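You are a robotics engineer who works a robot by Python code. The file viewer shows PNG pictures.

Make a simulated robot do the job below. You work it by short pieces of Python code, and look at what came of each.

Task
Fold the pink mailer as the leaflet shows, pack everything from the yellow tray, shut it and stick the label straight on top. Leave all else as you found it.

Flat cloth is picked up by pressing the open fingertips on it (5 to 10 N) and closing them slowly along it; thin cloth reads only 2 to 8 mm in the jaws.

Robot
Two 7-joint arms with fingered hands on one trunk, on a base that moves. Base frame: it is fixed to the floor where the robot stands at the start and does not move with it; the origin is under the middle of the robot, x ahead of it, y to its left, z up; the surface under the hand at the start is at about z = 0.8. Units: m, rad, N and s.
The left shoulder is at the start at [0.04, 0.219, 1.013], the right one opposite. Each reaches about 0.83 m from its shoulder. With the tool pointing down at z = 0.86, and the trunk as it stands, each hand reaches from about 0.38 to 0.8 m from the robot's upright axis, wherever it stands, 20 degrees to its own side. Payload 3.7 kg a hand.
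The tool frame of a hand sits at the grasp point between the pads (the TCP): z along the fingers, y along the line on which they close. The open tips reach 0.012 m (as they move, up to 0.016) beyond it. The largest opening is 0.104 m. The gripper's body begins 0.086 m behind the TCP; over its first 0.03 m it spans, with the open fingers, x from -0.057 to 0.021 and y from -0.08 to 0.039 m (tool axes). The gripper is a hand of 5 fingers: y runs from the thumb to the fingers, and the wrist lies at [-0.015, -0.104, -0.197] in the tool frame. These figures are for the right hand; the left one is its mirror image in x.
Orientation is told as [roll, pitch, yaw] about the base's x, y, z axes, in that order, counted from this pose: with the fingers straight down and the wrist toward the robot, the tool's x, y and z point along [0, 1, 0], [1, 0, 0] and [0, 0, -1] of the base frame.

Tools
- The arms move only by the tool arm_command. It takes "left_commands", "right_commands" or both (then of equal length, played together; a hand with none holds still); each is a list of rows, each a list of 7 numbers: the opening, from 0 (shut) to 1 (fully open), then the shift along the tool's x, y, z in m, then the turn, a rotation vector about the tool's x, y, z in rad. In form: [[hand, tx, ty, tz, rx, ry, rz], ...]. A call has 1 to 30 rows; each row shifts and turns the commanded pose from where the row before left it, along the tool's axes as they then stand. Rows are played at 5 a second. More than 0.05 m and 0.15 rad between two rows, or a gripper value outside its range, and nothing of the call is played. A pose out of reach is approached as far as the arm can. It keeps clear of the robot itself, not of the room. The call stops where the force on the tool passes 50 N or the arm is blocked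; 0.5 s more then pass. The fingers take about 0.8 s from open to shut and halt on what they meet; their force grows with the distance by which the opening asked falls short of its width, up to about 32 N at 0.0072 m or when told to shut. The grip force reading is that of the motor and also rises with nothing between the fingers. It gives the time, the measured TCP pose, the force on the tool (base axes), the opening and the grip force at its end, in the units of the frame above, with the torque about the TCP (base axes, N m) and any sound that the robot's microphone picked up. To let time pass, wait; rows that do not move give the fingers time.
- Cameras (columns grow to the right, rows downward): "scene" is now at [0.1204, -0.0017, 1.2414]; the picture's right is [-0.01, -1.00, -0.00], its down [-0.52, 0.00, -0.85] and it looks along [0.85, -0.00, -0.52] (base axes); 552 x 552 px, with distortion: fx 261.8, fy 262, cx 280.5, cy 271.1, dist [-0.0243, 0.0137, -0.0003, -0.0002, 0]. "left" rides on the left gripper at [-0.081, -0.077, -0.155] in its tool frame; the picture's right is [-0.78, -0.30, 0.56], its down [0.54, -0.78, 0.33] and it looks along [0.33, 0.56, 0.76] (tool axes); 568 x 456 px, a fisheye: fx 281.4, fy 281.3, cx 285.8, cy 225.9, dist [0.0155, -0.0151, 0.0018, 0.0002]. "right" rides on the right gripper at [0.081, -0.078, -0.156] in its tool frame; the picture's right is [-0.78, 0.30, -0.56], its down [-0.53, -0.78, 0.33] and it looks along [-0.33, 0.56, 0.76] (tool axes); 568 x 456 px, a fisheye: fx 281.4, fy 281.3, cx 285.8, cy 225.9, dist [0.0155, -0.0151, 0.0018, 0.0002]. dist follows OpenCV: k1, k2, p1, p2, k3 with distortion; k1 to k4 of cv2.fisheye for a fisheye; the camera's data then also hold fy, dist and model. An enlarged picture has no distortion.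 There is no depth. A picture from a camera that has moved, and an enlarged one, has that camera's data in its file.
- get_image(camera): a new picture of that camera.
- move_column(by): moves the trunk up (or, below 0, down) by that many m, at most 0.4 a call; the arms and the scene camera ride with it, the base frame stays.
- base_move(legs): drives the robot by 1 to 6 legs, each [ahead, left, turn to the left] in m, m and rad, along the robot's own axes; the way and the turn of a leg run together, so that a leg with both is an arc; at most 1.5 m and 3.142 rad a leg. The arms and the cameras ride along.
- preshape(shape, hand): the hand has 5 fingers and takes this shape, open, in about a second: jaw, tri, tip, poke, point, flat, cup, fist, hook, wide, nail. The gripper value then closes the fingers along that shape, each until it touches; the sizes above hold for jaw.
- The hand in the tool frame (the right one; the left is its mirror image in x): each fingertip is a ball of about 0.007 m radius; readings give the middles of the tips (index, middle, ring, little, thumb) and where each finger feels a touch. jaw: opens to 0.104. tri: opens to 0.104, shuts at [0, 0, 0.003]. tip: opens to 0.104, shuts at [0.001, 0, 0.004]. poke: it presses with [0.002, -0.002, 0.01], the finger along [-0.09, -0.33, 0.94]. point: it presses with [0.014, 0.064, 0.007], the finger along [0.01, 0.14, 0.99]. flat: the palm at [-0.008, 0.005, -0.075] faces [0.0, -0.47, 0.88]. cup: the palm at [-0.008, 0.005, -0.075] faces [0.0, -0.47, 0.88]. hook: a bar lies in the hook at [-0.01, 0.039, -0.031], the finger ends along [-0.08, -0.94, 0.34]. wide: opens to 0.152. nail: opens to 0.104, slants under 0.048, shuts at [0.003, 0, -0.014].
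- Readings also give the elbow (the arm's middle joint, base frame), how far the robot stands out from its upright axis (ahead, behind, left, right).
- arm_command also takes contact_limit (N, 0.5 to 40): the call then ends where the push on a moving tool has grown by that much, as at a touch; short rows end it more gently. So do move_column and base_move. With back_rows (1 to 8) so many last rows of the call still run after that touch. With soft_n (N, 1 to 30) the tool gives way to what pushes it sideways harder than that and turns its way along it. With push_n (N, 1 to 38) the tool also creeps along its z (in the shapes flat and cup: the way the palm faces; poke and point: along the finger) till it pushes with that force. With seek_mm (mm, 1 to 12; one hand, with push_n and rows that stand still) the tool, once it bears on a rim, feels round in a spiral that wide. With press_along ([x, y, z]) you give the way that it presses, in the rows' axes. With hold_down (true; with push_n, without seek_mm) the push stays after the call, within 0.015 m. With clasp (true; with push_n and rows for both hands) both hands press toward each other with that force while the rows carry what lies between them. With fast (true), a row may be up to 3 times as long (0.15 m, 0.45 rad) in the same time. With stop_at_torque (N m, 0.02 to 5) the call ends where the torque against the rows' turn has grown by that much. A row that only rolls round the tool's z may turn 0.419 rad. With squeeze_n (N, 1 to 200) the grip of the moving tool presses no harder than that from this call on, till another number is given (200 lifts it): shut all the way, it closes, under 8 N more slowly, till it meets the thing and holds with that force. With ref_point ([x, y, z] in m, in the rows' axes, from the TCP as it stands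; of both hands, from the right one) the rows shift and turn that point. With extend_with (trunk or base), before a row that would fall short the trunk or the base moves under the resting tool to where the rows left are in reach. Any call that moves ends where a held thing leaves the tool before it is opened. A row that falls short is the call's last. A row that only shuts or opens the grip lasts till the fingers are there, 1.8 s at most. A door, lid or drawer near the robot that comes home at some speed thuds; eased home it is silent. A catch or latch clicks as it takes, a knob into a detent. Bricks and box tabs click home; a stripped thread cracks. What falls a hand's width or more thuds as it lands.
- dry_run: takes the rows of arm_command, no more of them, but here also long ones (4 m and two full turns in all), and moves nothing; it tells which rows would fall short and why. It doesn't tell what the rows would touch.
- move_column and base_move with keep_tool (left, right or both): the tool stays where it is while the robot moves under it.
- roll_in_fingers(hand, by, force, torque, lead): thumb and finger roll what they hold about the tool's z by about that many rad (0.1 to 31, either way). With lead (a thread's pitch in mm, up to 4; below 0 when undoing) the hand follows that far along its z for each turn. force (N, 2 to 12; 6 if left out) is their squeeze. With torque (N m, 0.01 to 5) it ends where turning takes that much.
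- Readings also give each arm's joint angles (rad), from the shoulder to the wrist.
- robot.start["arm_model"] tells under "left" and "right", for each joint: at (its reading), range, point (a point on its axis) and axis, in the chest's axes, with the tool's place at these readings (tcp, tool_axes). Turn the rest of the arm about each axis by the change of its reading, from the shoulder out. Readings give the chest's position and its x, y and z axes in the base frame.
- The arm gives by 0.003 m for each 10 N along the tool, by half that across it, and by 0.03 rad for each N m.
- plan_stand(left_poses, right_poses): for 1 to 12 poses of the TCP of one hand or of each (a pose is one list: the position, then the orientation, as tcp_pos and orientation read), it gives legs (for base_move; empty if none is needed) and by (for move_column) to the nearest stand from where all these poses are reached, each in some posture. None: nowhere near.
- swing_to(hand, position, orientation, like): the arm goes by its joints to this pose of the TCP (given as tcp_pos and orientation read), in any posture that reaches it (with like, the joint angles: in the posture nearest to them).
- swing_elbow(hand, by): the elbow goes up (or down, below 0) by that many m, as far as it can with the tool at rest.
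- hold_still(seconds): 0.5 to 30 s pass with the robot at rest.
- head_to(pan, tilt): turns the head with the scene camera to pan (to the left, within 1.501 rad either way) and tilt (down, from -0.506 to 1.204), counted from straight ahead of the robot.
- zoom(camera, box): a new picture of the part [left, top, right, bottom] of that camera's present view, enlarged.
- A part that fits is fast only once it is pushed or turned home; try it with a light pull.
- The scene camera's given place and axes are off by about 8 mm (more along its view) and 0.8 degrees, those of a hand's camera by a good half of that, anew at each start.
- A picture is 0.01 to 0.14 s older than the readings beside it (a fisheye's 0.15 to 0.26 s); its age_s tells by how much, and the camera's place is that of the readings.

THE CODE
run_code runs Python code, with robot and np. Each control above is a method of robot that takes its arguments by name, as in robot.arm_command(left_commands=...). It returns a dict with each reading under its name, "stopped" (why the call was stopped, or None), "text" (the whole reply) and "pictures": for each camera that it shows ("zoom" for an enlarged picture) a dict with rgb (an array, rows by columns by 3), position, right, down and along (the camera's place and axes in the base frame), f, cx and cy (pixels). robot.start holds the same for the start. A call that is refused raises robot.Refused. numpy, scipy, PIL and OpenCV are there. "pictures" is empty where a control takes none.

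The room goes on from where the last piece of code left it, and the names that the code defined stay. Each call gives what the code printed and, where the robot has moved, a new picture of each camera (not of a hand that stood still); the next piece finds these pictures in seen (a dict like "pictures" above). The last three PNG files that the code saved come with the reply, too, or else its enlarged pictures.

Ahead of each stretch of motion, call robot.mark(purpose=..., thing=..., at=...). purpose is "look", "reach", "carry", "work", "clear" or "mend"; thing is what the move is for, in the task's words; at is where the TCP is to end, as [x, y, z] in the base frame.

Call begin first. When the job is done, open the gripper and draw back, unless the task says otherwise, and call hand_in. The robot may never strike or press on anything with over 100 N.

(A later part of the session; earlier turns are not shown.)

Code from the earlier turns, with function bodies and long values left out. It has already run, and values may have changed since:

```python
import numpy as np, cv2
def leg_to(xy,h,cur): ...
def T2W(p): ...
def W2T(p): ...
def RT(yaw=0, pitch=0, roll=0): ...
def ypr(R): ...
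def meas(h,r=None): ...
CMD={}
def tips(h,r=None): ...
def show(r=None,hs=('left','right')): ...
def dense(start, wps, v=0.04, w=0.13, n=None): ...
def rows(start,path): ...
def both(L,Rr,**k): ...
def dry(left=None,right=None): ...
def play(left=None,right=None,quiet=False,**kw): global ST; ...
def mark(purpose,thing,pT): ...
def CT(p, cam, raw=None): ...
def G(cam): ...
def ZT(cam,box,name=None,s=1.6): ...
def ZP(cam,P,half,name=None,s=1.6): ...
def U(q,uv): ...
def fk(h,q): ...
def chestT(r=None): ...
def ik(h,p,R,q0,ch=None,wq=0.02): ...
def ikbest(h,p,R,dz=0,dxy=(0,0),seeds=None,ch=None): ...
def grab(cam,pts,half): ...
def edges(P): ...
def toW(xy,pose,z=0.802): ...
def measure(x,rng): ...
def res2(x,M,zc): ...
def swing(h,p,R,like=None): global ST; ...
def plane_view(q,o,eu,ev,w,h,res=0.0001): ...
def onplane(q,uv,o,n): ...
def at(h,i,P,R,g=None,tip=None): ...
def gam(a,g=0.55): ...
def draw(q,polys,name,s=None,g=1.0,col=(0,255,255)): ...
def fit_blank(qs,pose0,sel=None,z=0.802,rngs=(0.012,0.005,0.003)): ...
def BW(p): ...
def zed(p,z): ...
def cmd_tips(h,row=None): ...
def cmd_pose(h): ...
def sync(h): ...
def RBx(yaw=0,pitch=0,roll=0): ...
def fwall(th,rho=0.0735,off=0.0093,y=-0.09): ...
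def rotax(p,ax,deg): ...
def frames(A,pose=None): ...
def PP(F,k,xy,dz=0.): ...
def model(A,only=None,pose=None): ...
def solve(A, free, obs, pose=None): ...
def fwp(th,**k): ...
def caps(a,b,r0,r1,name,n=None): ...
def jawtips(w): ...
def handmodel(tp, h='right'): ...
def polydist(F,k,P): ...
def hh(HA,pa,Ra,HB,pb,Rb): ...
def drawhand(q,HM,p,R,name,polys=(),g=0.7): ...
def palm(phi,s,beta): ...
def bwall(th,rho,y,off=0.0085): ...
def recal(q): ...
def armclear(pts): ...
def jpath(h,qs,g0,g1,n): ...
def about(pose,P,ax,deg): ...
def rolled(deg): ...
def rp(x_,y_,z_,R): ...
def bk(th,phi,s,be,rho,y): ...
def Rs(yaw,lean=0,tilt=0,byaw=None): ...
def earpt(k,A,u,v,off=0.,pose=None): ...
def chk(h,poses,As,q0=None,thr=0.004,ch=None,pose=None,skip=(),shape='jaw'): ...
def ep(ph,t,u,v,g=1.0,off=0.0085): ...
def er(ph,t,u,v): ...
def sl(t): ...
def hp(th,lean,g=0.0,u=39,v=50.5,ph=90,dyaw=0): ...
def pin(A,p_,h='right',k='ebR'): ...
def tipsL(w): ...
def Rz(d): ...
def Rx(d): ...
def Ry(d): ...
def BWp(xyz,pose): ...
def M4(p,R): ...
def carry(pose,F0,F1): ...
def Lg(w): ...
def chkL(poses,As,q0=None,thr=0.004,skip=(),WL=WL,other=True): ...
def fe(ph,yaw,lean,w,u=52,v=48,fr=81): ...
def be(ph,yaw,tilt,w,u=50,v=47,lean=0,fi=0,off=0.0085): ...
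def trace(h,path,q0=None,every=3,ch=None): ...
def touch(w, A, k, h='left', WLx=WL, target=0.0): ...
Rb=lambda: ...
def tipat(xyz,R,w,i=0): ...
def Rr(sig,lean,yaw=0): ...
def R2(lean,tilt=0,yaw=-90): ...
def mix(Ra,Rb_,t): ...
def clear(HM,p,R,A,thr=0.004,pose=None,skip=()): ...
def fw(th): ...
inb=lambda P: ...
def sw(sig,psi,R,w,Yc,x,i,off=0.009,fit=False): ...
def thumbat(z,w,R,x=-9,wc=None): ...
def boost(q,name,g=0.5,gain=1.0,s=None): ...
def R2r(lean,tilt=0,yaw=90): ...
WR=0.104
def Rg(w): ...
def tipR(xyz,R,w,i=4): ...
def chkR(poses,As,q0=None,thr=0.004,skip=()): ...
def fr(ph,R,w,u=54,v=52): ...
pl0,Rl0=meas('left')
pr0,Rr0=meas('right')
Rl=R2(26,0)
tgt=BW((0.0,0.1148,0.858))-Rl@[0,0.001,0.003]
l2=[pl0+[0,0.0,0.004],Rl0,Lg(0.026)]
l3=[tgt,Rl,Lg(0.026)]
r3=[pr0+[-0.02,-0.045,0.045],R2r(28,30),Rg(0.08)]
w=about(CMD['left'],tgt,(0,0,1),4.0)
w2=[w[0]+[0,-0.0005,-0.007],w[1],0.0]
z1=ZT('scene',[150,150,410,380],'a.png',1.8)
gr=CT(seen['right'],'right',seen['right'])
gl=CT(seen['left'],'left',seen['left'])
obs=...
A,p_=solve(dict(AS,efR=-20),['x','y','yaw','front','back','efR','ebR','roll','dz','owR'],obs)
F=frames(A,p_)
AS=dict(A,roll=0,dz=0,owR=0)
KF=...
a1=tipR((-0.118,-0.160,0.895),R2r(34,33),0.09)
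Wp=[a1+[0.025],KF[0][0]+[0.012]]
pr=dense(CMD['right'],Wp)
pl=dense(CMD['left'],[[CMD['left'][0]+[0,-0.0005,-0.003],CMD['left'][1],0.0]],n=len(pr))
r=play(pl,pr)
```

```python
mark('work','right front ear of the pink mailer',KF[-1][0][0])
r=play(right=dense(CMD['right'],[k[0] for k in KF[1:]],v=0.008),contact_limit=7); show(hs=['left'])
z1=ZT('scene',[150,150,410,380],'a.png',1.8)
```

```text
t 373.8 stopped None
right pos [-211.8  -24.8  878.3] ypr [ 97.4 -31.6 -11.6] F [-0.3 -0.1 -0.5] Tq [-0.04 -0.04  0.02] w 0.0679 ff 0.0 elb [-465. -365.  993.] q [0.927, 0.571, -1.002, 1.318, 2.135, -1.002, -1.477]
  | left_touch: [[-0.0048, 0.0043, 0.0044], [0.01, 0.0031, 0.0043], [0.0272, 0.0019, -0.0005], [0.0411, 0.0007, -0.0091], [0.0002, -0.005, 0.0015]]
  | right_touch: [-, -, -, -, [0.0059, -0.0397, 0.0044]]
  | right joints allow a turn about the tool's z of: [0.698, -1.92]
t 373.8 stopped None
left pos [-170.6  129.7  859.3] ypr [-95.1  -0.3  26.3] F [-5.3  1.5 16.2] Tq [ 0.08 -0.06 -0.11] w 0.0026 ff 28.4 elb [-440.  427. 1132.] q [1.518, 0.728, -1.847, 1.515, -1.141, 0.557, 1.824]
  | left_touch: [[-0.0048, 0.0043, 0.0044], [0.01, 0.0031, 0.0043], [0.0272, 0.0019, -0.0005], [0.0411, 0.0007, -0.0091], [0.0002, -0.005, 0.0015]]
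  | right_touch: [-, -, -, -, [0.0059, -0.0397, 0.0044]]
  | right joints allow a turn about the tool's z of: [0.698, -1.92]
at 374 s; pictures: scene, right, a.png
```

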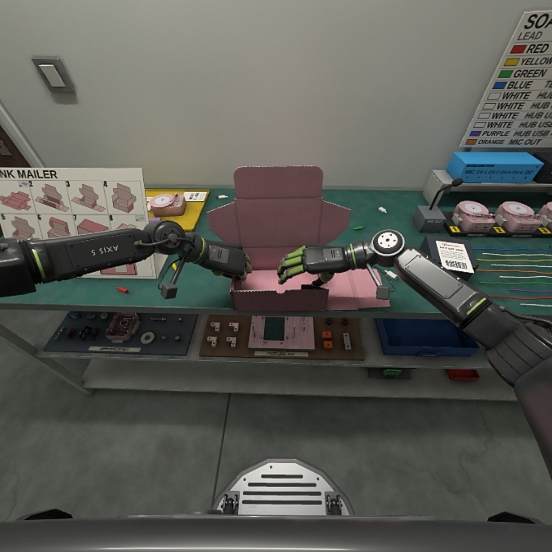

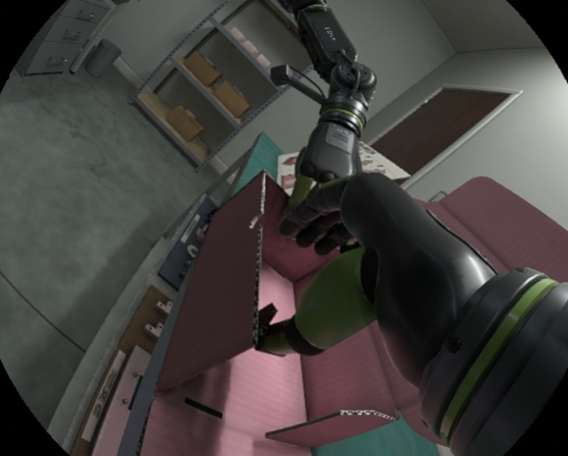

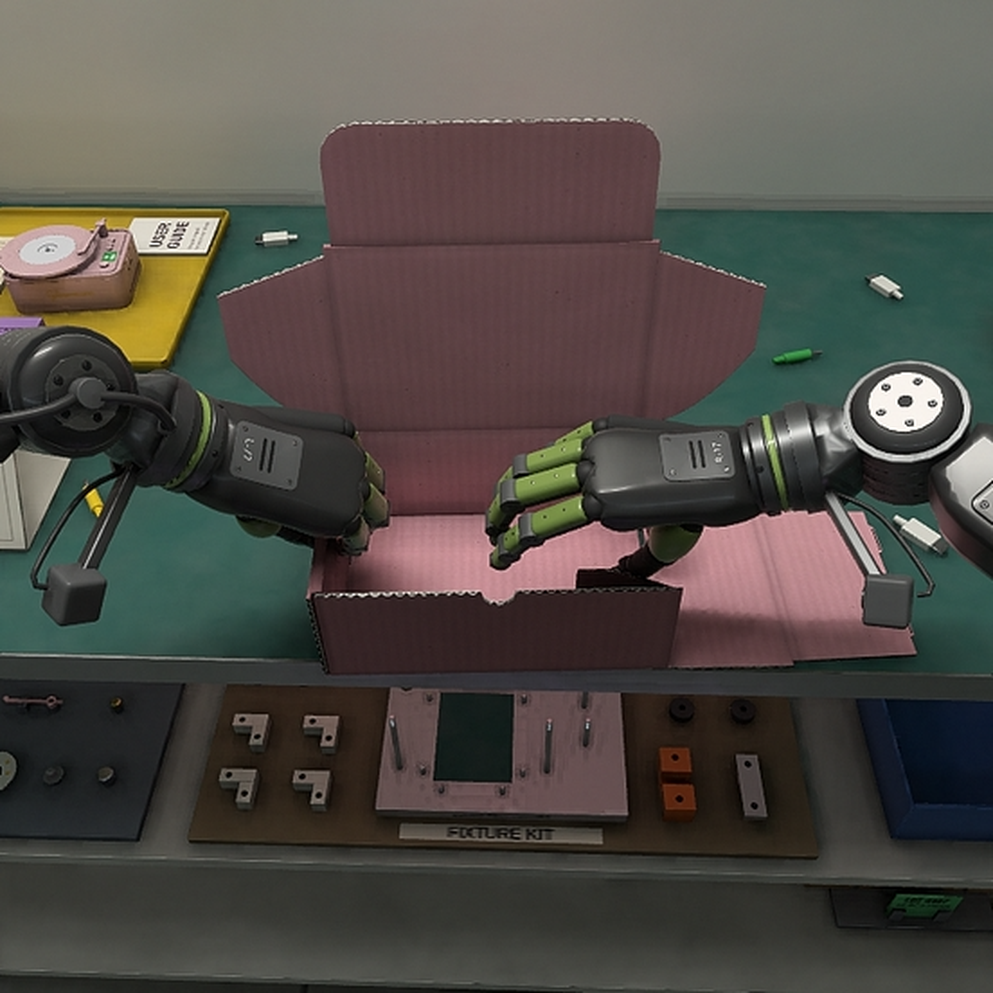

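```python
ST=robot.hold_still(seconds=4)
rel=[KF[5][0],KF[4][0],fr(72,R2r(28,32),0.085,u=58)[0]]
mark('clear','right front ear of the pink mailer',rel[-1][0])
out=tipR((-0.045,-0.165,0.872),R2r(36,32),0.09)
pr=dense(CMD['right'],[w+[0.012] for w in rel]+[out+[0.02]])
c=CMD['left']; e0=[c[0]+[0,0,0.005],c[1],0.0]; e1=about(e0,c[0],(0,0,1),-3.5); e1[0]=e1[0]+[-0.016,0,0]; e2=[e1[0]+[0,0,-0.005],e1[1],0.0]
Rund=R2r(72,26)
und0=[np.array([-0.288,-0.245,0.786])-Rund@jawtips(0.09)[4],Rund,Rg(0.09)]
via=[np.array([-0.275,-0.195,0.85])-R2r(52,29)@jawtips(0.09)[4],R2r(52,29),Rg(0.09)]
pr2=dense(out,[via+[0.025],und0+[0.02]]); n=len(pr2)
pl=[c]*len(pr)+dense(c,[e0],n=1)+dense(e0,[e1],n=n-3)+dense(e1,[e2],n=2)
print(len(pr),n,dry(pl,pr+pr2)); _=chkR([out,via,und0],dict(AS,efR=86),thr=0.015)
r=play(right=pr,quiet=True)
mark('reach','right side wall of the pink mailer',und0[0])
r=play(pl[len(pr):],pr2)
z1=ZT('scene',[150,150,410,380],'a.png',1.8)
```

```text
8 8 every row is in reach
left fingertips at the last pose, as now bent (base frame): [[0.5, 0.07, 0.843], [0.513, 0.064, 0.85], [0.525, 0.06, 0.861], [0.534, 0.058, 0.879], [0.511, 0.086, 0.847]]
right fingertips at the last pose, as now bent (base frame): [[0.278, -0.154, 0.793], [0.283, -0.156, 0.809], [0.285, -0.158, 0.826], [0.277, -0.159, 0.843], [0.289, -0.234, 0.788]]
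[-228. -108.  896.] q [ 0.69  0.83 -0.79  1.6   2.17 -0.91 -1.91] e0 elb [-539. -434.  988.] [] [] ring3-middle1 147
[-298. -150.  867.] q [ 0.22  1.02 -0.53  1.88  2.25 -0.73 -2.34] e0 elb [-639. -475.  986.] [] [] ring3-index1 210
[-313. -199.  794.] q [-0.16  0.77 -0.18  1.68  2.26 -0.92 -3.  ] e0 elb [-711. -427.  921.] [] [] ring3-index1 272
t 382.1 stopped None
left pos [-182.2  130.7  858.9] ypr [-98.2  -0.2  26.9] F [ 5.8  1.8 15.4] Tq [ 0.   -0.01  0.05] w 0.002 ff 27.7 elb [-449.  434. 1128.] q [1.504, 0.756, -1.827, 1.552, -1.131, 0.574, 1.761]
right pos [-312.8 -200.2  792.6] ypr [116.1  -7.9 -74. ] F [-0.7 -0.   0.2] Tq [ 0.01 -0.01  0.01] w 0.0892 ff 0.1 elb [-715. -419.  914.] q [-0.168, 0.744, -0.143, 1.679, 2.236, -0.946, -2.986]
  | left_touch: [[-0.0043, 0.0061, 0.004], [0.0099, 0.0033, 0.0047], [0.0264, 0.0, -0.0009], -, [-0.0003, -0.0056, 0.0029]]
  | left joints allow a turn about the tool's z of: [4.363, -0.349]
  | right joints allow a turn about the tool's z of: [3.491, -4.014]
at 382 s; pictures: scene, right, left, a.png
```

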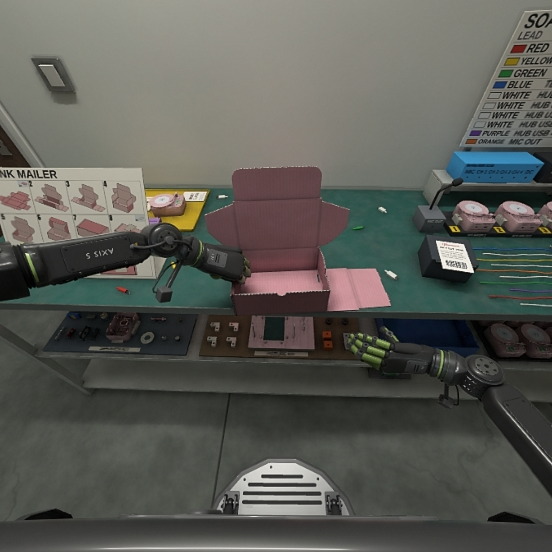

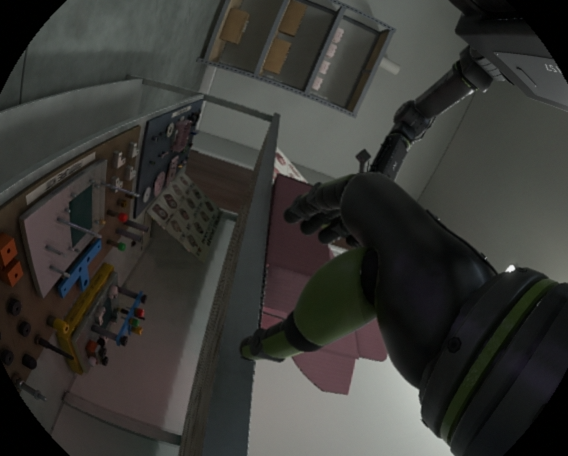

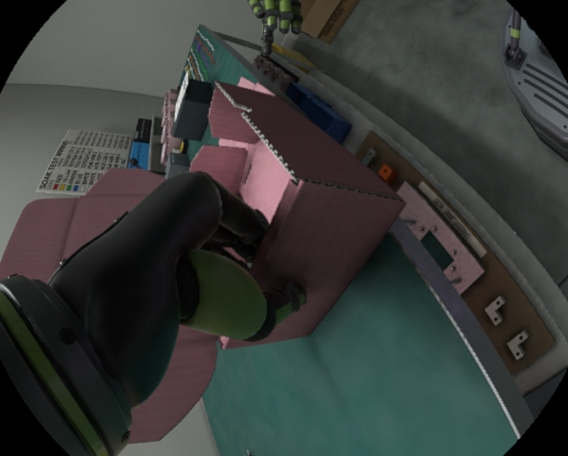

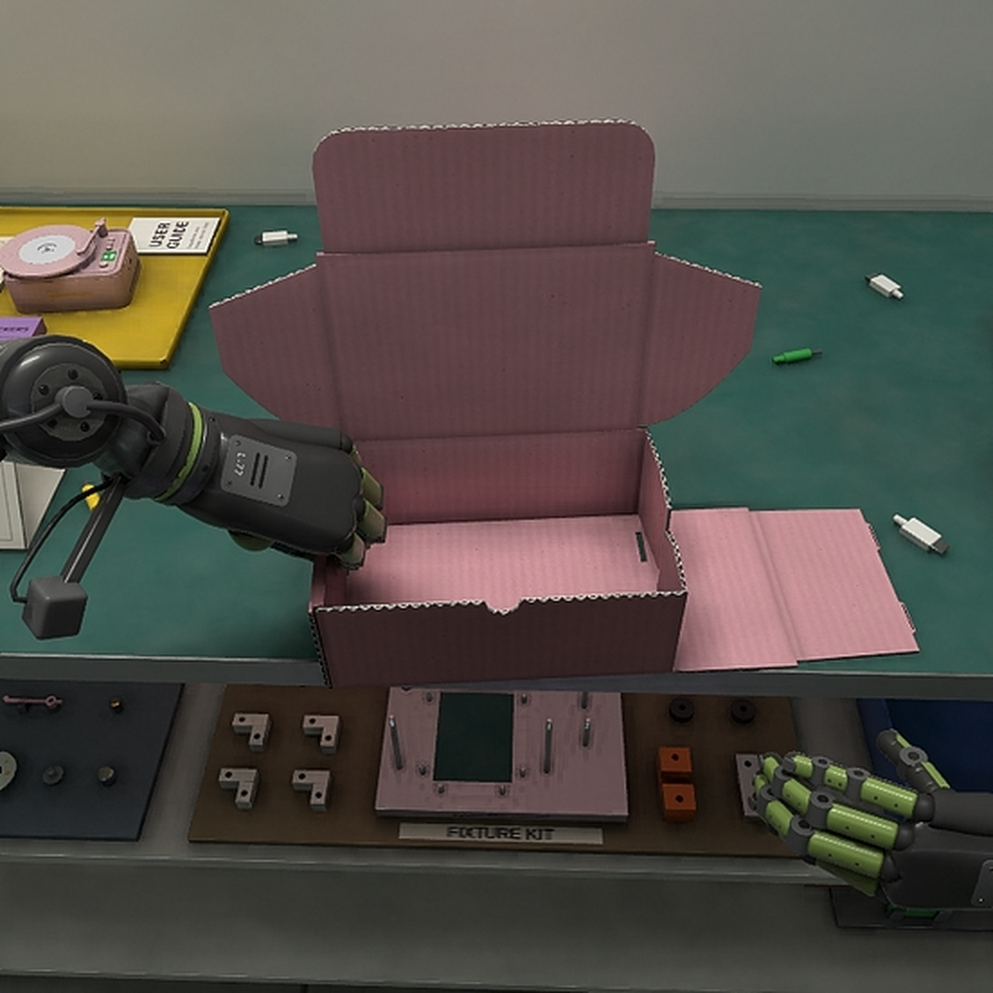

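```python
obs=[(z1,(762,287),'wR',(268.4,-180.5)),(z1,(210,307),'wL',(268.4,180.5)),(z1,(316,609),'front',(-156.7,115.3)),(z1,(503,612),'front',(-146,0)),(z1,(330,687),'base',(-74.2,117.5)),(z1,(647,427),'back',(157,-115.3)),(z1,(687,592),'front',(-156.7,-115.3)),(z1,(798,665),'owR',(-75.4,-201.5)),(z1,(919,651),'iwR',(-69.9,-288.6)),(z1,(861,509),'iwR',(69.9,-288.6)),(z1,(748,507),'owR',(75.4,-201.5)),(z1,(673,671),'base',(-74.2,-115.3)),(z1,(639,532),'base',(53.7,-111.5)),(z1,(644,561),'base',(23.6,-111.5))]
A,p_=solve(dict(AS,efR=86),['x','y','yaw','front','back'],obs); BL=p_.copy(); AS=dict(A)
LH0=[CMD['left'][0].copy(),CMD['left'][1].copy(),0.0]
E=BW((0,0.1185,0.80)); ax=Rb()@[1,0,0]
w=about(LH0,E,ax,-5.5); w[0]=w[0]+[0.003,0.002,0]
Rund=R2r(72,24)
u1=[BW((-0.090,-0.268,0.8105))-Rund@jawtips(0.09)[4],Rund,Rg(0.09)]
print(u1[0],clear(handmodel(jawtips(0.09)),u1[0],u1[1],AS,0.01))
mid=[np.array([u1[0][0]-0.02,u1[0][1],u1[0][2]-0.002]),Rund,Rg(0.09)]
pr=dense(CMD['right'],[mid,u1],v=0.01); pl=dense(CMD['left'],[w],n=len(pr))
mark('reach','right side wall of the pink mailer',u1[0])
r=play(pl,pr)
z1=ZT('scene',[150,150,410,380],'a.png',1.8)
```

```text
{'x': -174.9, 'y': 14.6, 'yaw': 3.3, 'front': 90.6, 'back': 84.9} res mm [0.5 0.6 0.1 0.4 0.4 1.4 0.6 0.3 1.2 1.9 0.3 0.9 0.5 0.8]
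[-0.27460848 -0.21220364  0.81786725] ['table:thumb3 4']
t 384.3 stopped None
left pos [-181.6  134.8  859. ] ypr [-98.4  -5.7  28. ] F [ 2.1 -1.6 15.2] Tq [-0.   -0.02  0.09] w 0.0023 ff 27.8 elb [-462.  445. 1108.] q [1.405, 0.805, -1.721, 1.529, -1.009, 0.583, 1.595]
right pos [-274.8 -211.8  818.1] ypr [116.1  -7.5 -73.6] F [0.1 0.3 0.8] Tq [0.01 0.01 0.  ] w 0.0892 ff 0.0 elb [-684. -417.  914.] q [-0.037, 0.73, -0.122, 1.625, 2.164, -1.007, -2.861]
  | left_touch: [[-0.0067, 0.0054, 0.0038], [0.0101, 0.0028, 0.0035], [0.0273, 0.0007, -0.0011], [0.0397, -0.0013, -0.0089], [0.0001, -0.0046, 0.002]]
  | left joints allow a turn about the tool's z of: [4.189, -3.665]
  | right joints allow a turn about the tool's z of: [3.491, -4.014]
at 384 s; pictures: scene, right, left, a.png
```

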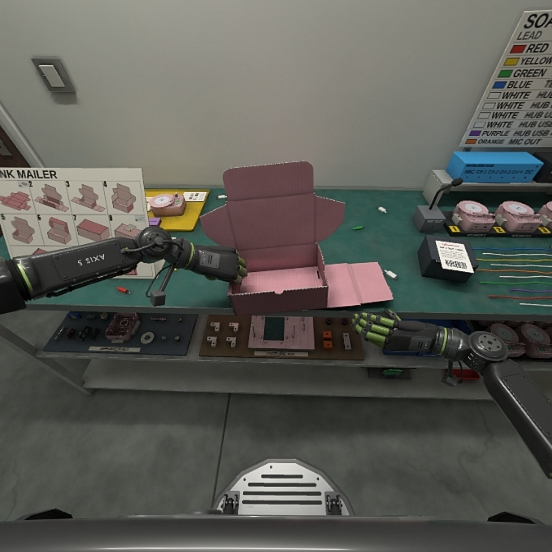

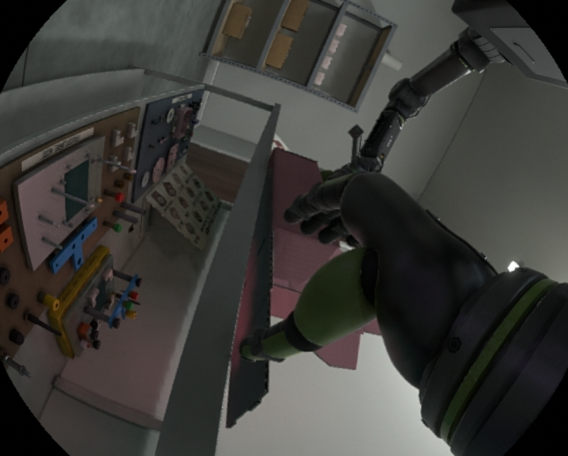

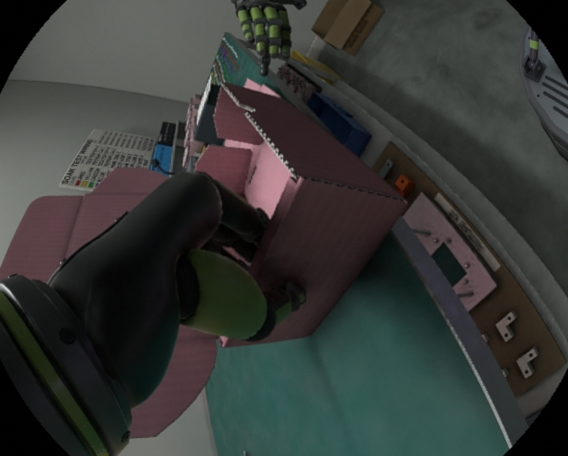

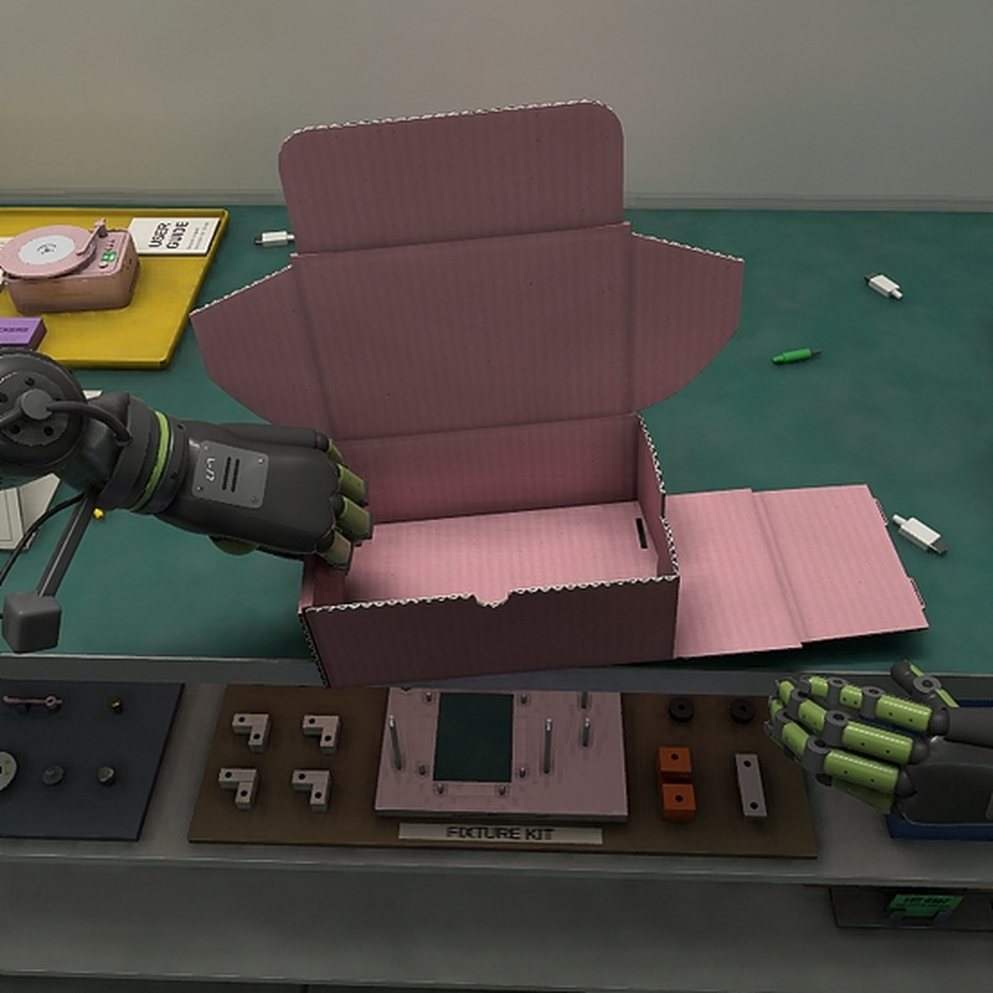

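```python
gr=CT(seen['right'],'right',seen['right']); gr['s']=1
obs=[(z1,(744,261),'wR',(268.4,-180.5)),(z1,(190,315),'wL',(268.4,180.5)),(z1,(306,608),'front',(-156.7,115.3)),(z1,(490,605),'front',(-146,0)),(z1,(329,688),'base',(-74.2,117.5)),(z1,(639,413),'back',(157,-115.3)),(z1,(679,576),'front',(-156.7,-115.3)),(z1,(803,646),'owR',(-75.4,-201.5)),(z1,(928,628),'iwR',(-69.9,-288.6)),(z1,(867,485),'iwR',(69.9,-288.6)),(z1,(751,488),'owR',(75.4,-201.5)),(z1,(672,658),'base',(-74.2,-115.3)),(z1,(639,519),'base',(53.7,-111.5)),(z1,(644,548),'base',(23.6,-111.5)),(gr,(267,392),'iwR',(-69.9,-288.6)),(gr,(227,428),'iwR',(69.9,-288.6))]
A,p_=solve(dict(AS,efR=86,roll=-4,dz=0.008),['x','y','yaw','roll','dz','owR'],obs)
F=frames(A,p_); print(PP(F,'iwR',(-69.9,-268)),PP(F,'base',(0,117.5)),tips('right')[4])
BL=p_.copy(); ARoll=dict(A); AS=dict(A,roll=0,dz=0,owR=0)
```

```text
{'x': -173.9, 'y': 15.0, 'yaw': 3.1, 'roll': -4.2, 'dz': 6.4, 'owR': -0.5} res mm [0.3 0.4 1.3 1.7 1.  1.4 0.4 1.3 1.  1.4 0.6 1.3 0.3 0.5 1.  0.4]
[-0.22908132 -0.25581317  0.82563897] [-0.180362    0.13199783  0.79876297] [-0.24934374 -0.25750038  0.81070571]
at 384 s; pictures: none, as the robot has not moved
```

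```python
def swr(sig,psi,R,w,Yc,x,i,off=0.009,fit=False):
    sp=min(psi-2,95) if psi>4 else psi; A=dict(AS,owR=sig,spR=sp,iwR=psi-sp); P=[PP(frames(A),'iwR',(x,-Yc),-off)-R@jawtips(w)[i],R,Rg(w)]
    return (touch(P,A,'iwR','right',WR) if fit else P),A
ins=[CMD['right'][0]+Rb()@[0.034,0,0],Rund,Rg(0.09)]
KS=[swr(16,7,R2r(71,26),0.09,268,-51,4,fit=True),swr(30,12,R2r(66,29),0.088,270,-45,4,fit=True),swr(46,14,R2r(60,30),0.08,272,-38,4,fit=True),swr(66,11,R2r(55,26),0.07,275,-33,4,fit=True),swr(80,12,R2r(50,22),0.06,276,-30,4,fit=True),swr(90,18,R2r(46,19),0.05,275,-28,4,fit=True)]
_=chkR([ins]+[k[0] for k in KS],[ARoll]+[k[1] for k in KS],thr=0.008)
p1=dense(CMD['right'],[ins],v=0.012); p2=dense(ins,[k[0] for k in KS[:3]],v=0.011)
back=about(LH0,E,ax,0.8); back[0]=back[0]+[0.003,0,0]
pl=[CMD['left']]*len(p1)+dense(CMD['left'],[back],n=4); pl=pl+[back]*(len(p1)+len(p2)-len(pl))
print(dry(right=p1+p2+dense(p2[-1],[k[0] for k in KS[3:]],v=0.011)))
mark('work','right side wall of the pink mailer',KS[-1][0][0])
r=play(pl,p1+p2)
z1=ZT('scene',[150,150,410,380],'a.png',1.8)
```

```text
[-241. -210.  818.] q [ 0.11  0.69 -0.19  1.5   2.14 -1.04 -2.85] e0 elb [-648. -409.  908.] ['iwR:thumb2 2(-76,-282,-9)', 'table:thumb3 3'] [] ring3-middle1 255
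[-237. -206.  848.] q [ 0.15  0.73 -0.2   1.55  2.14 -1.05 -2.75] e0 elb [-639. -418.  918.] ['iwR:thumb2 -0(-71,-284,-10)'] [] ring3-middle1 248
[-233. -191.  893.] q [ 0.26  0.79 -0.25  1.62  2.14 -1.06 -2.53] e0 elb [-617. -431.  937.] ['iwR:thumb3 -0(-45,-270,-9)'] [] middle3-middle1 235
[-225. -167.  931.] q [ 0.4   0.81 -0.33  1.67  2.09 -1.04 -2.27] e0 elb [-589. -434.  953.] ['iwR:thumb3 0(-38,-272,-9)'] [] index3-middle1 218
[-217. -127.  959.] q [ 0.54  0.8  -0.45  1.78  1.91 -0.94 -1.93] e0 elb [-562. -430.  966.] ['iwR:thumb3 0(-33,-275,-9)'] [] index3-middle1 187
[-211.  -91.  969.] q [ 0.66  0.75 -0.56  1.83  1.7  -0.9  -1.62] e0 elb [-533. -418.  973.] ['iwR:thumb3 0(-30,-276,-9)'] [] index3-middle1 158
[-207.  -60.  967.] q [ 0.75  0.68 -0.65  1.84  1.53 -0.92 -1.4 ] e0 elb [-510. -399.  975.] ['iwR:thumb3 -0(-28,-275,-9)'] [] index3-middle1 131
every row is in reach
right fingertips at the last pose, as now bent (base frame): [[0.426, -0.045, 0.972], [0.438, -0.048, 0.984], [0.447, -0.051, 0.998], [0.444, -0.056, 1.02], [0.427, -0.148, 0.953]]
t 387.8 stopped None
left pos [-180.7  130.1  858.6] ypr [-98.3   0.5  26.4] F [-1.5  2.1 15.1] Tq [-0.03 -0.03  0.05] w 0.0026 ff 28.2 elb [-448.  430. 1130.] q [1.513, 0.745, -1.838, 1.543, -1.138, 0.583, 1.777]
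right pos [-223.8 -163.5  931.4] ypr [119.4 -14.7 -63.5] F [-0.2  0.2 -0.2] Tq [ 0.02  0.02 -0.02] w 0.0796 ff 0.1 elb [-591. -434.  951.] q [0.398, 0.81, -0.333, 1.682, 2.087, -1.03, -2.265]
  | left_touch: [[-0.0055, 0.0059, 0.0037], [0.0082, 0.0025, 0.0038], [0.0263, 0.0002, -0.001], -, [-0.0004, -0.005, 0.0018]]
  | right_touch: [-, -, -, -, [-0.0035, -0.047, 0.0024]]
  | left joints allow a turn about the tool's z of: [4.363, -0.349]
  | right joints allow a turn about the tool's z of: [2.618, -3.84]
at 388 s; pictures: scene, right, left, a.png
```

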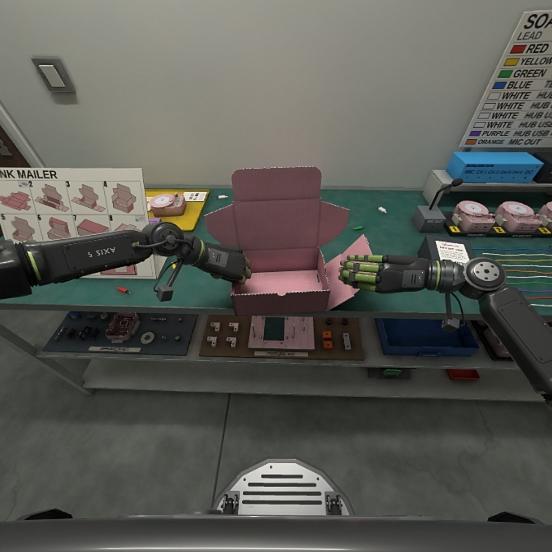

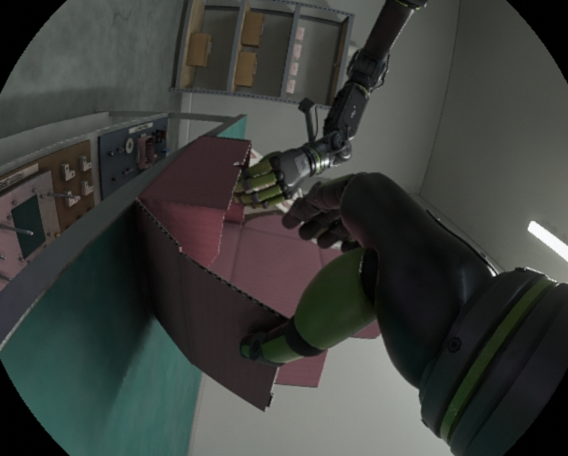

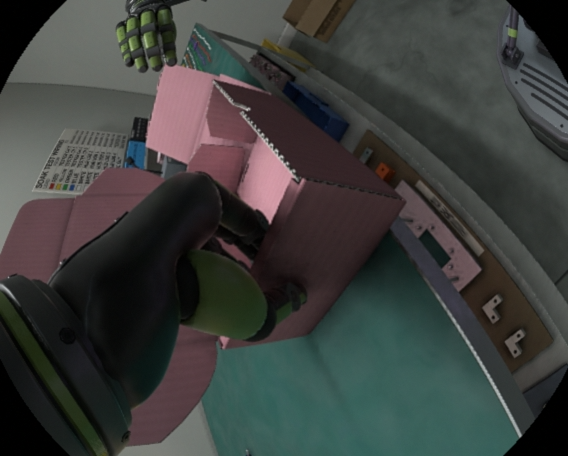

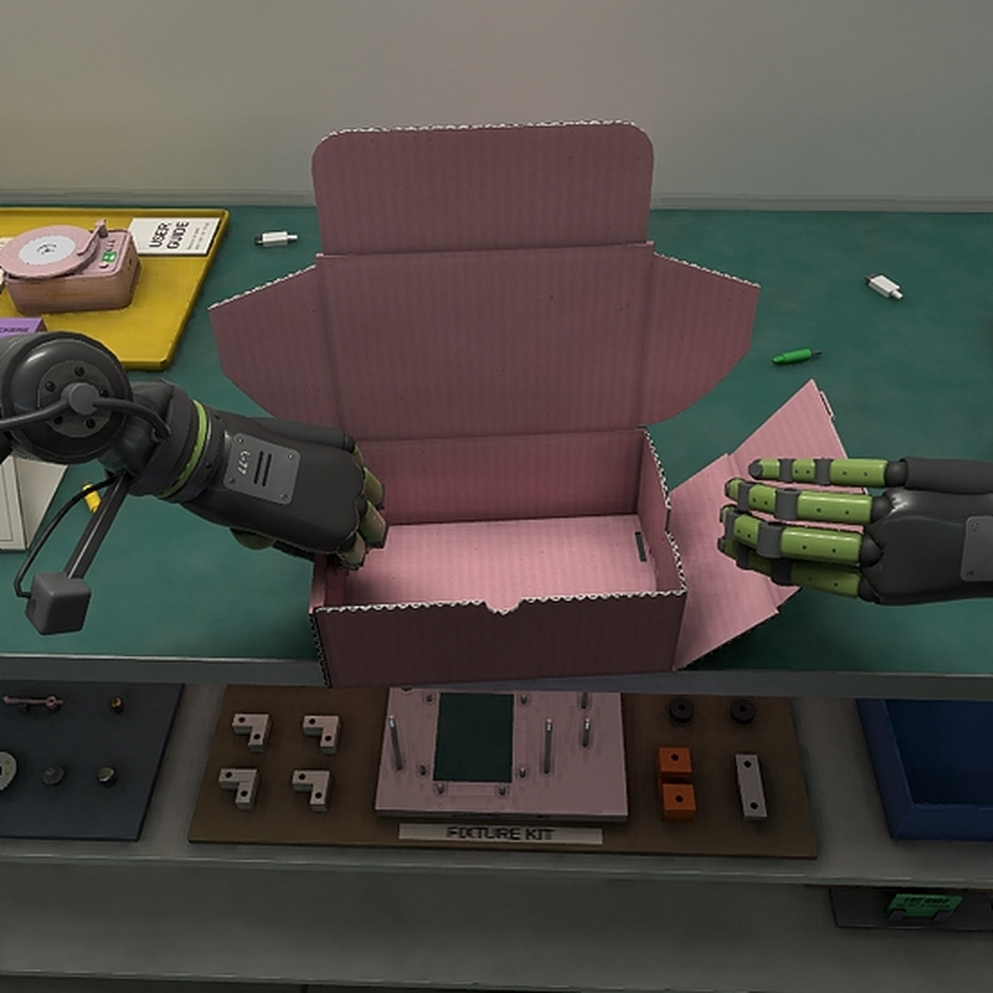

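```python
obs=[(z1,(761,287),'wR',(268.4,-180.5)),(z1,(208,308),'wL',(268.4,180.5)),(z1,(315,609),'front',(-156.7,115.3)),(z1,(502,612),'front',(-146,0)),(z1,(329,687),'base',(-74.2,117.5)),(z1,(646,427),'back',(157,-115.3)),(z1,(686,592),'front',(-156.7,-115.3)),(z1,(779,612),'owR',(-75.4,-201.5)),(z1,(811,379),'iwR',(69.9,-288.6)),(z1,(727,452),'owR',(75.4,-201.5)),(z1,(672,671),'base',(-74.2,-115.3)),(z1,(639,533),'base',(53.7,-111.5)),(z1,(643,562),'base',(23.6,-111.5))]
A,p_=solve(dict(AS,owR=46,spR=14),['x','y','yaw','owR','spR','front','back'],obs); BL=p_.copy(); AS=dict(A,efR=88,ebR=88)
KS=[swr(66,11,R2r(55,26),0.06,275,-33,4,fit=True),swr(80,12,R2r(50,23),0.045,276,-30,4,fit=True),swr(90,18,R2r(46,21),0.034,276,-28,4,fit=True),
swr(91,45,R2r(39,20),0.025,272,-23,4),swr(91,70,R2r(33,20),0.025,268,-18,4),swr(90,91,R2r(29,16),0.025,258,-15,4),swr(88,97,R2r(27,3),0.025,240,-13,4),swr(87,102,R2r(26,-8),0.03,274,-16,0,0.0085)]
_=chkR([k[0] for k in KS],[k[1] for k in KS],thr=0.007)
pa=dense(CMD['right'],[k[0] for k in KS],v=0.01); print(len(pa),dry(right=pa))
```

```text
{'x': -175.2, 'y': 15.1, 'yaw': 3.5, 'owR': 45.2, 'spR': 12.9, 'front': 91.0, 'back': 84.9} res mm [0.4 0.3 0.4 0.3 0.2 1.2 0.4 1.  1.8 0.9 0.9 1.3 0.3]
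[-215. -131.  958.] q [ 0.54  0.8  -0.45  1.76  1.93 -0.95 -1.96] e0 elb [-562. -430.  967.] ['iwR:thumb3 -0(-33,-275,-9)'] [] index3-middle1 186
[-209.  -99.  968.] q [ 0.66  0.76 -0.55  1.8   1.76 -0.92 -1.69] e0 elb [-536. -419.  975.] ['iwR:thumb3 0(-30,-276,-9)'] [] index3-ring1 161
[-206.  -68.  966.] q [ 0.74  0.7  -0.63  1.8   1.63 -0.92 -1.5 ] e0 elb [-514. -403.  977.] ['iwR:thumb3 -0(-28,-276,-9)'] [] middle2-ring1 133
[-201.  -40.  948.] q [ 0.8   0.61 -0.71  1.72  1.56 -0.96 -1.37] e0 elb [-492. -380.  977.] ['iwR:thumb3 0(-23,-272,-9)'] [] middle2-ring1 102
[-196.  -24.  923.] q [ 0.82  0.55 -0.75  1.62  1.57 -0.99 -1.34] e0 elb [-480. -362.  973.] ['iwR:thumb3 -0(-18,-268,-9)'] [] middle2-ring1 81
[-192.  -28.  900.] q [ 0.84  0.53 -0.79  1.57  1.52 -1.01 -1.28] e0 elb [-475. -356.  976.] ['iwR:thumb3 -0(-15,-258,-9)'] [] middle1-ring1 75
[-186.  -47.  894.] q [ 0.93  0.53 -0.87  1.62  1.29 -1.1  -1.03] e0 elb [-462. -356.  993.] ['iwR:thumb3 -0(-13,-240,-9)'] [] middle1-ring1 80
[-184.  -56.  891.] q [ 0.99  0.5  -0.95  1.64  1.11 -1.22 -0.85] e0 elb [-447. -346. 1006.] ['iwR:index3 0(-16,-274,-9)'] [] middle1-ring1 78
24 every row is in reach
right fingertips at the last pose, as now bent (base frame): [[0.46, -0.055, 0.879], [0.475, -0.059, 0.887], [0.488, -0.062, 0.898], [0.495, -0.064, 0.916], [0.433, -0.151, 0.896]]
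at 388 s; pictures: scene
```

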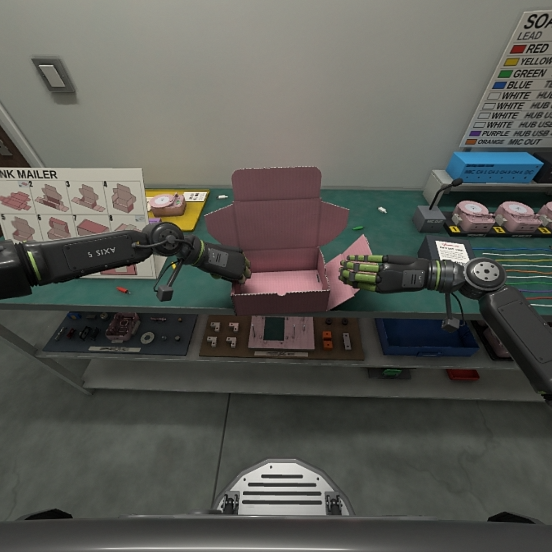

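```python
import inspect
print(KS)
print(len(pa))
show()
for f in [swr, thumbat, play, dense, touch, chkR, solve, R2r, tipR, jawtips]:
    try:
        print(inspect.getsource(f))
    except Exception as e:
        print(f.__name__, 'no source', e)
ZT('scene',[150,150,410,380],'a.png',1.8)
```

```text
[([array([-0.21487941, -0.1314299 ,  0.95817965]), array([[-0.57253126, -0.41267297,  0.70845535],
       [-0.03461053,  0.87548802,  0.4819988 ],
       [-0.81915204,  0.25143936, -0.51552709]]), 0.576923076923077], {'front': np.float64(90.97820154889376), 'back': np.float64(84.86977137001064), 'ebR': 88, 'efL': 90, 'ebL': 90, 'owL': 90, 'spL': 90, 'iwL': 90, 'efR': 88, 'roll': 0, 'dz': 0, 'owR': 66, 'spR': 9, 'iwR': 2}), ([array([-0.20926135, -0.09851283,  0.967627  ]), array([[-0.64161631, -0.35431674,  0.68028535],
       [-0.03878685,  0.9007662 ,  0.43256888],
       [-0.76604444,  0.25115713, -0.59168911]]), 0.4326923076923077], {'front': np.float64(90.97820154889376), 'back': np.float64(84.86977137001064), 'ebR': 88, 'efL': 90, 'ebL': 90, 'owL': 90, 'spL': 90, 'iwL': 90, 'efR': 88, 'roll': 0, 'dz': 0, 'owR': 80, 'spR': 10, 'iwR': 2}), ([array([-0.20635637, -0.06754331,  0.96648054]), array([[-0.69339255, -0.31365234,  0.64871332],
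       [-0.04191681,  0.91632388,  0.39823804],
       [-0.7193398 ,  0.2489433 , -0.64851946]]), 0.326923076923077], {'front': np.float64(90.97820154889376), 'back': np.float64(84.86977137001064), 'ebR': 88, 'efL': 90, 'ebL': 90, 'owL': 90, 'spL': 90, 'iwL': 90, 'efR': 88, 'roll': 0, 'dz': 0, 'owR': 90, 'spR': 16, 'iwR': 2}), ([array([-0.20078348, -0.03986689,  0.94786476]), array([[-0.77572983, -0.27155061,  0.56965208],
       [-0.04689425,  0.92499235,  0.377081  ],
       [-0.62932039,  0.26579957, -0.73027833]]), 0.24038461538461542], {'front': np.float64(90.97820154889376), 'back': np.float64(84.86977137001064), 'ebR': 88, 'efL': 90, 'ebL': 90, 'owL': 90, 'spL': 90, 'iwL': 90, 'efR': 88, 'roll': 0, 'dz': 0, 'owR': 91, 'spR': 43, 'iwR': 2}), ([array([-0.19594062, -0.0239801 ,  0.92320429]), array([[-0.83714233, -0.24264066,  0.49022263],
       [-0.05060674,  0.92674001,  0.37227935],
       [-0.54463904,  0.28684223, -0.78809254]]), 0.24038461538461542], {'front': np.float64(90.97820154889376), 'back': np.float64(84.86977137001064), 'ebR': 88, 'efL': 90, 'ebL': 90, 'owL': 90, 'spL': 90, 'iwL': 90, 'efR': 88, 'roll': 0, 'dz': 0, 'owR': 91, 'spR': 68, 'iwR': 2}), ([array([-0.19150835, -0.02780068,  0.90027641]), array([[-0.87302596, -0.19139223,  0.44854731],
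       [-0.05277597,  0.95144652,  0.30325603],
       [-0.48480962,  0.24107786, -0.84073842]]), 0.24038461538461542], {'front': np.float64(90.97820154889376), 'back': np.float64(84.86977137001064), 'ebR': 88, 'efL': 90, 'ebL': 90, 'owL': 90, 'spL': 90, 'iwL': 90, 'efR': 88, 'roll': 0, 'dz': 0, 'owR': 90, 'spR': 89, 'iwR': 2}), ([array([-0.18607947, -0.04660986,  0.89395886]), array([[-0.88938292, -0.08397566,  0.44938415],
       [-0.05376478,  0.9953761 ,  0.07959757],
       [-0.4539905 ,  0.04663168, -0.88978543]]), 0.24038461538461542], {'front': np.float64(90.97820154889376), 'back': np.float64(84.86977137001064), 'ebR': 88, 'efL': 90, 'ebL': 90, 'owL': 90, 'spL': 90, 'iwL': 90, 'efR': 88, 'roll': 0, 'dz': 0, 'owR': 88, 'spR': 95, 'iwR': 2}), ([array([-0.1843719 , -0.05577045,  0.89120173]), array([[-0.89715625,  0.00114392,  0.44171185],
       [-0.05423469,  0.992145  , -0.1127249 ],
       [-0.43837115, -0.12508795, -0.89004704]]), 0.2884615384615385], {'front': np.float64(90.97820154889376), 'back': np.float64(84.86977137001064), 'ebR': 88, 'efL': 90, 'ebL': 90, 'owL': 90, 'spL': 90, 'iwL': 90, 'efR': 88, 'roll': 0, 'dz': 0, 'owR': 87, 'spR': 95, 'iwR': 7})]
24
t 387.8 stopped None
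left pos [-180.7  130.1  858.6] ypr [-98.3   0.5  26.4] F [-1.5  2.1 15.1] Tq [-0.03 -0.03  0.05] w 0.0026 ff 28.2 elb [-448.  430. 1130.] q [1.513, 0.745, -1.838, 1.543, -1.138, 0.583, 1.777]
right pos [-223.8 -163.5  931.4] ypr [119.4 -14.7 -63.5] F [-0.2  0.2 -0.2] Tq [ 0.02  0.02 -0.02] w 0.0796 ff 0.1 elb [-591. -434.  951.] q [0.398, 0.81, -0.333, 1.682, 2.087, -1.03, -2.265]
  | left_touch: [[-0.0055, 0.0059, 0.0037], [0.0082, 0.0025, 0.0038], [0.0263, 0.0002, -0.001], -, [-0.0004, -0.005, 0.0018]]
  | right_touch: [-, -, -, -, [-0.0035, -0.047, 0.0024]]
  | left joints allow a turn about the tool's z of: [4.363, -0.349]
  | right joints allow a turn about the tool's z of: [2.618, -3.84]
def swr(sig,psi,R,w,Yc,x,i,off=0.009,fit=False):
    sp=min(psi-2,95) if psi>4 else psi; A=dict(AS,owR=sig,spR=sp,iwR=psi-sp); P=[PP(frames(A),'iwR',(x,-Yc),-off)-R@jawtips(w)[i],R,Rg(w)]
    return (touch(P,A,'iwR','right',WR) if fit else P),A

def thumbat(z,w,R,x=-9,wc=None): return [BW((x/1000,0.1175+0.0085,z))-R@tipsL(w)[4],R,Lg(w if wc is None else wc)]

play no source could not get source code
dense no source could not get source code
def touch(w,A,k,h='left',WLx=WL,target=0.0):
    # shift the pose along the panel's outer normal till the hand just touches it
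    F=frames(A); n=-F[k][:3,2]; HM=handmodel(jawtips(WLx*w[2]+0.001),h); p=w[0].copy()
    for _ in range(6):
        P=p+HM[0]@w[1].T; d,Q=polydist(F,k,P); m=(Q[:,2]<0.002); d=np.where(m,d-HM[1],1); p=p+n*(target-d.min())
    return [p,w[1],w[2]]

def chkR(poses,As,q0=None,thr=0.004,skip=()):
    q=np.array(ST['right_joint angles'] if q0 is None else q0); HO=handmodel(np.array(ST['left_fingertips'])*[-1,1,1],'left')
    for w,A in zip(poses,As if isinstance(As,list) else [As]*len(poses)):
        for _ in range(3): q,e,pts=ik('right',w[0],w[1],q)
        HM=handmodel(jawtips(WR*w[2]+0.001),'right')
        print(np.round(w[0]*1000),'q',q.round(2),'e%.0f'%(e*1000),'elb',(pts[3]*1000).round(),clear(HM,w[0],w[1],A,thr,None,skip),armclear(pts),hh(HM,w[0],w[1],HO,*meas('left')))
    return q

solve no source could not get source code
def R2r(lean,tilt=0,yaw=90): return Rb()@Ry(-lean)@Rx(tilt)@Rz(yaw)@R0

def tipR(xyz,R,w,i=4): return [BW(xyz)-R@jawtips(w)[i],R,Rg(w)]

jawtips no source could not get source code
at 388 s; pictures: a.png
```

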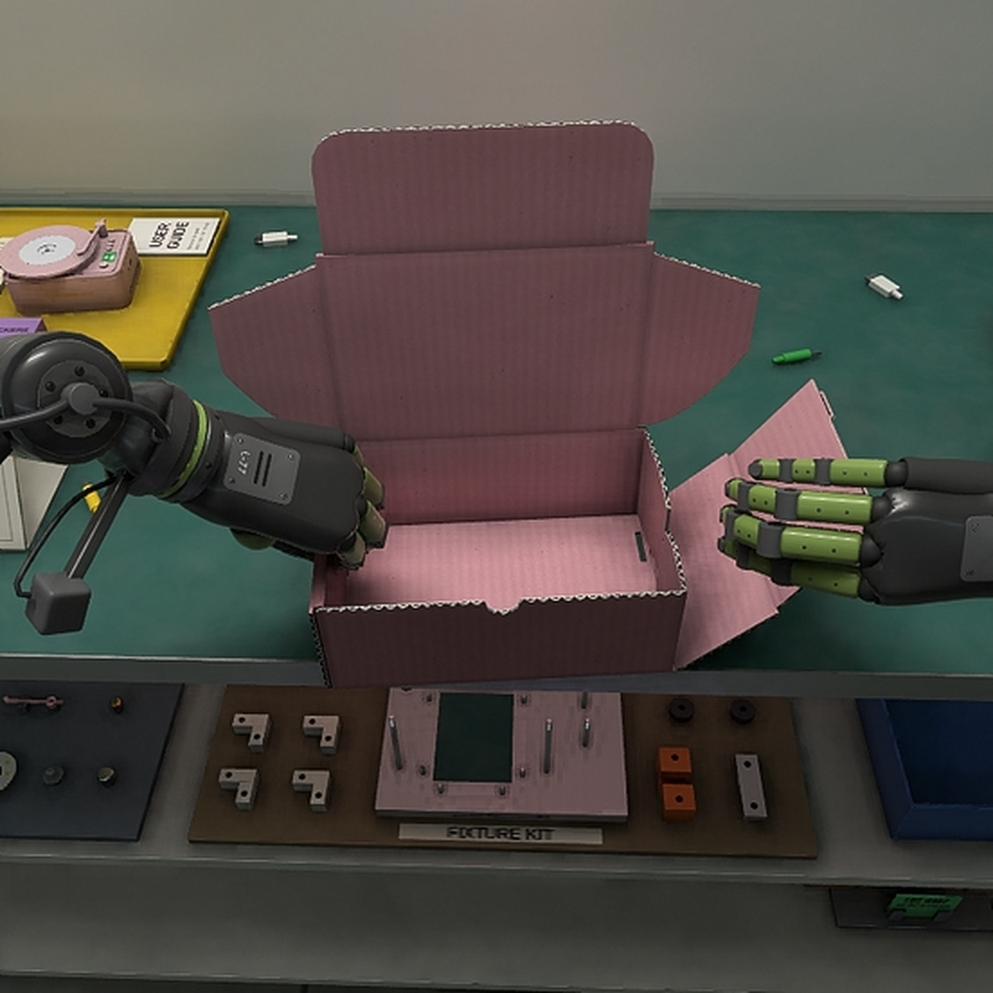

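```python
mark('work','pink mailer: right side wall',pa[-1][0])
play(right=pa)
ZT('scene',[150,150,410,380],'a.png',1.8)
```

```text
t 393.2 stopped None
right pos [-183.3  -54.7  893. ] ypr [ 89.9   7.3 -26.1] F [-0.4  2.4  3.4] Tq [0.05 0.03 0.02] w 0.0319 ff 0.0 elb [-443. -351. 1020.] q [1.052, 0.525, -1.031, 1.641, 1.15, -1.173, -0.819]
  | left_touch: [[-0.0049, 0.0061, 0.0045], [0.0098, 0.0033, 0.0026], [0.0263, -0.0006, -0.0012], [0.0413, -0.0022, -0.0102], [-0.0006, -0.0055, 0.0017]]
  | right_touch: [[0.0097, 0.0243, 0.0123], -, -, -, [0.004, -0.0292, 0.0125]]
  | right joints allow a turn about the tool's z of: [2.618, -2.618]
at 393 s; pictures: scene, right, a.png
```

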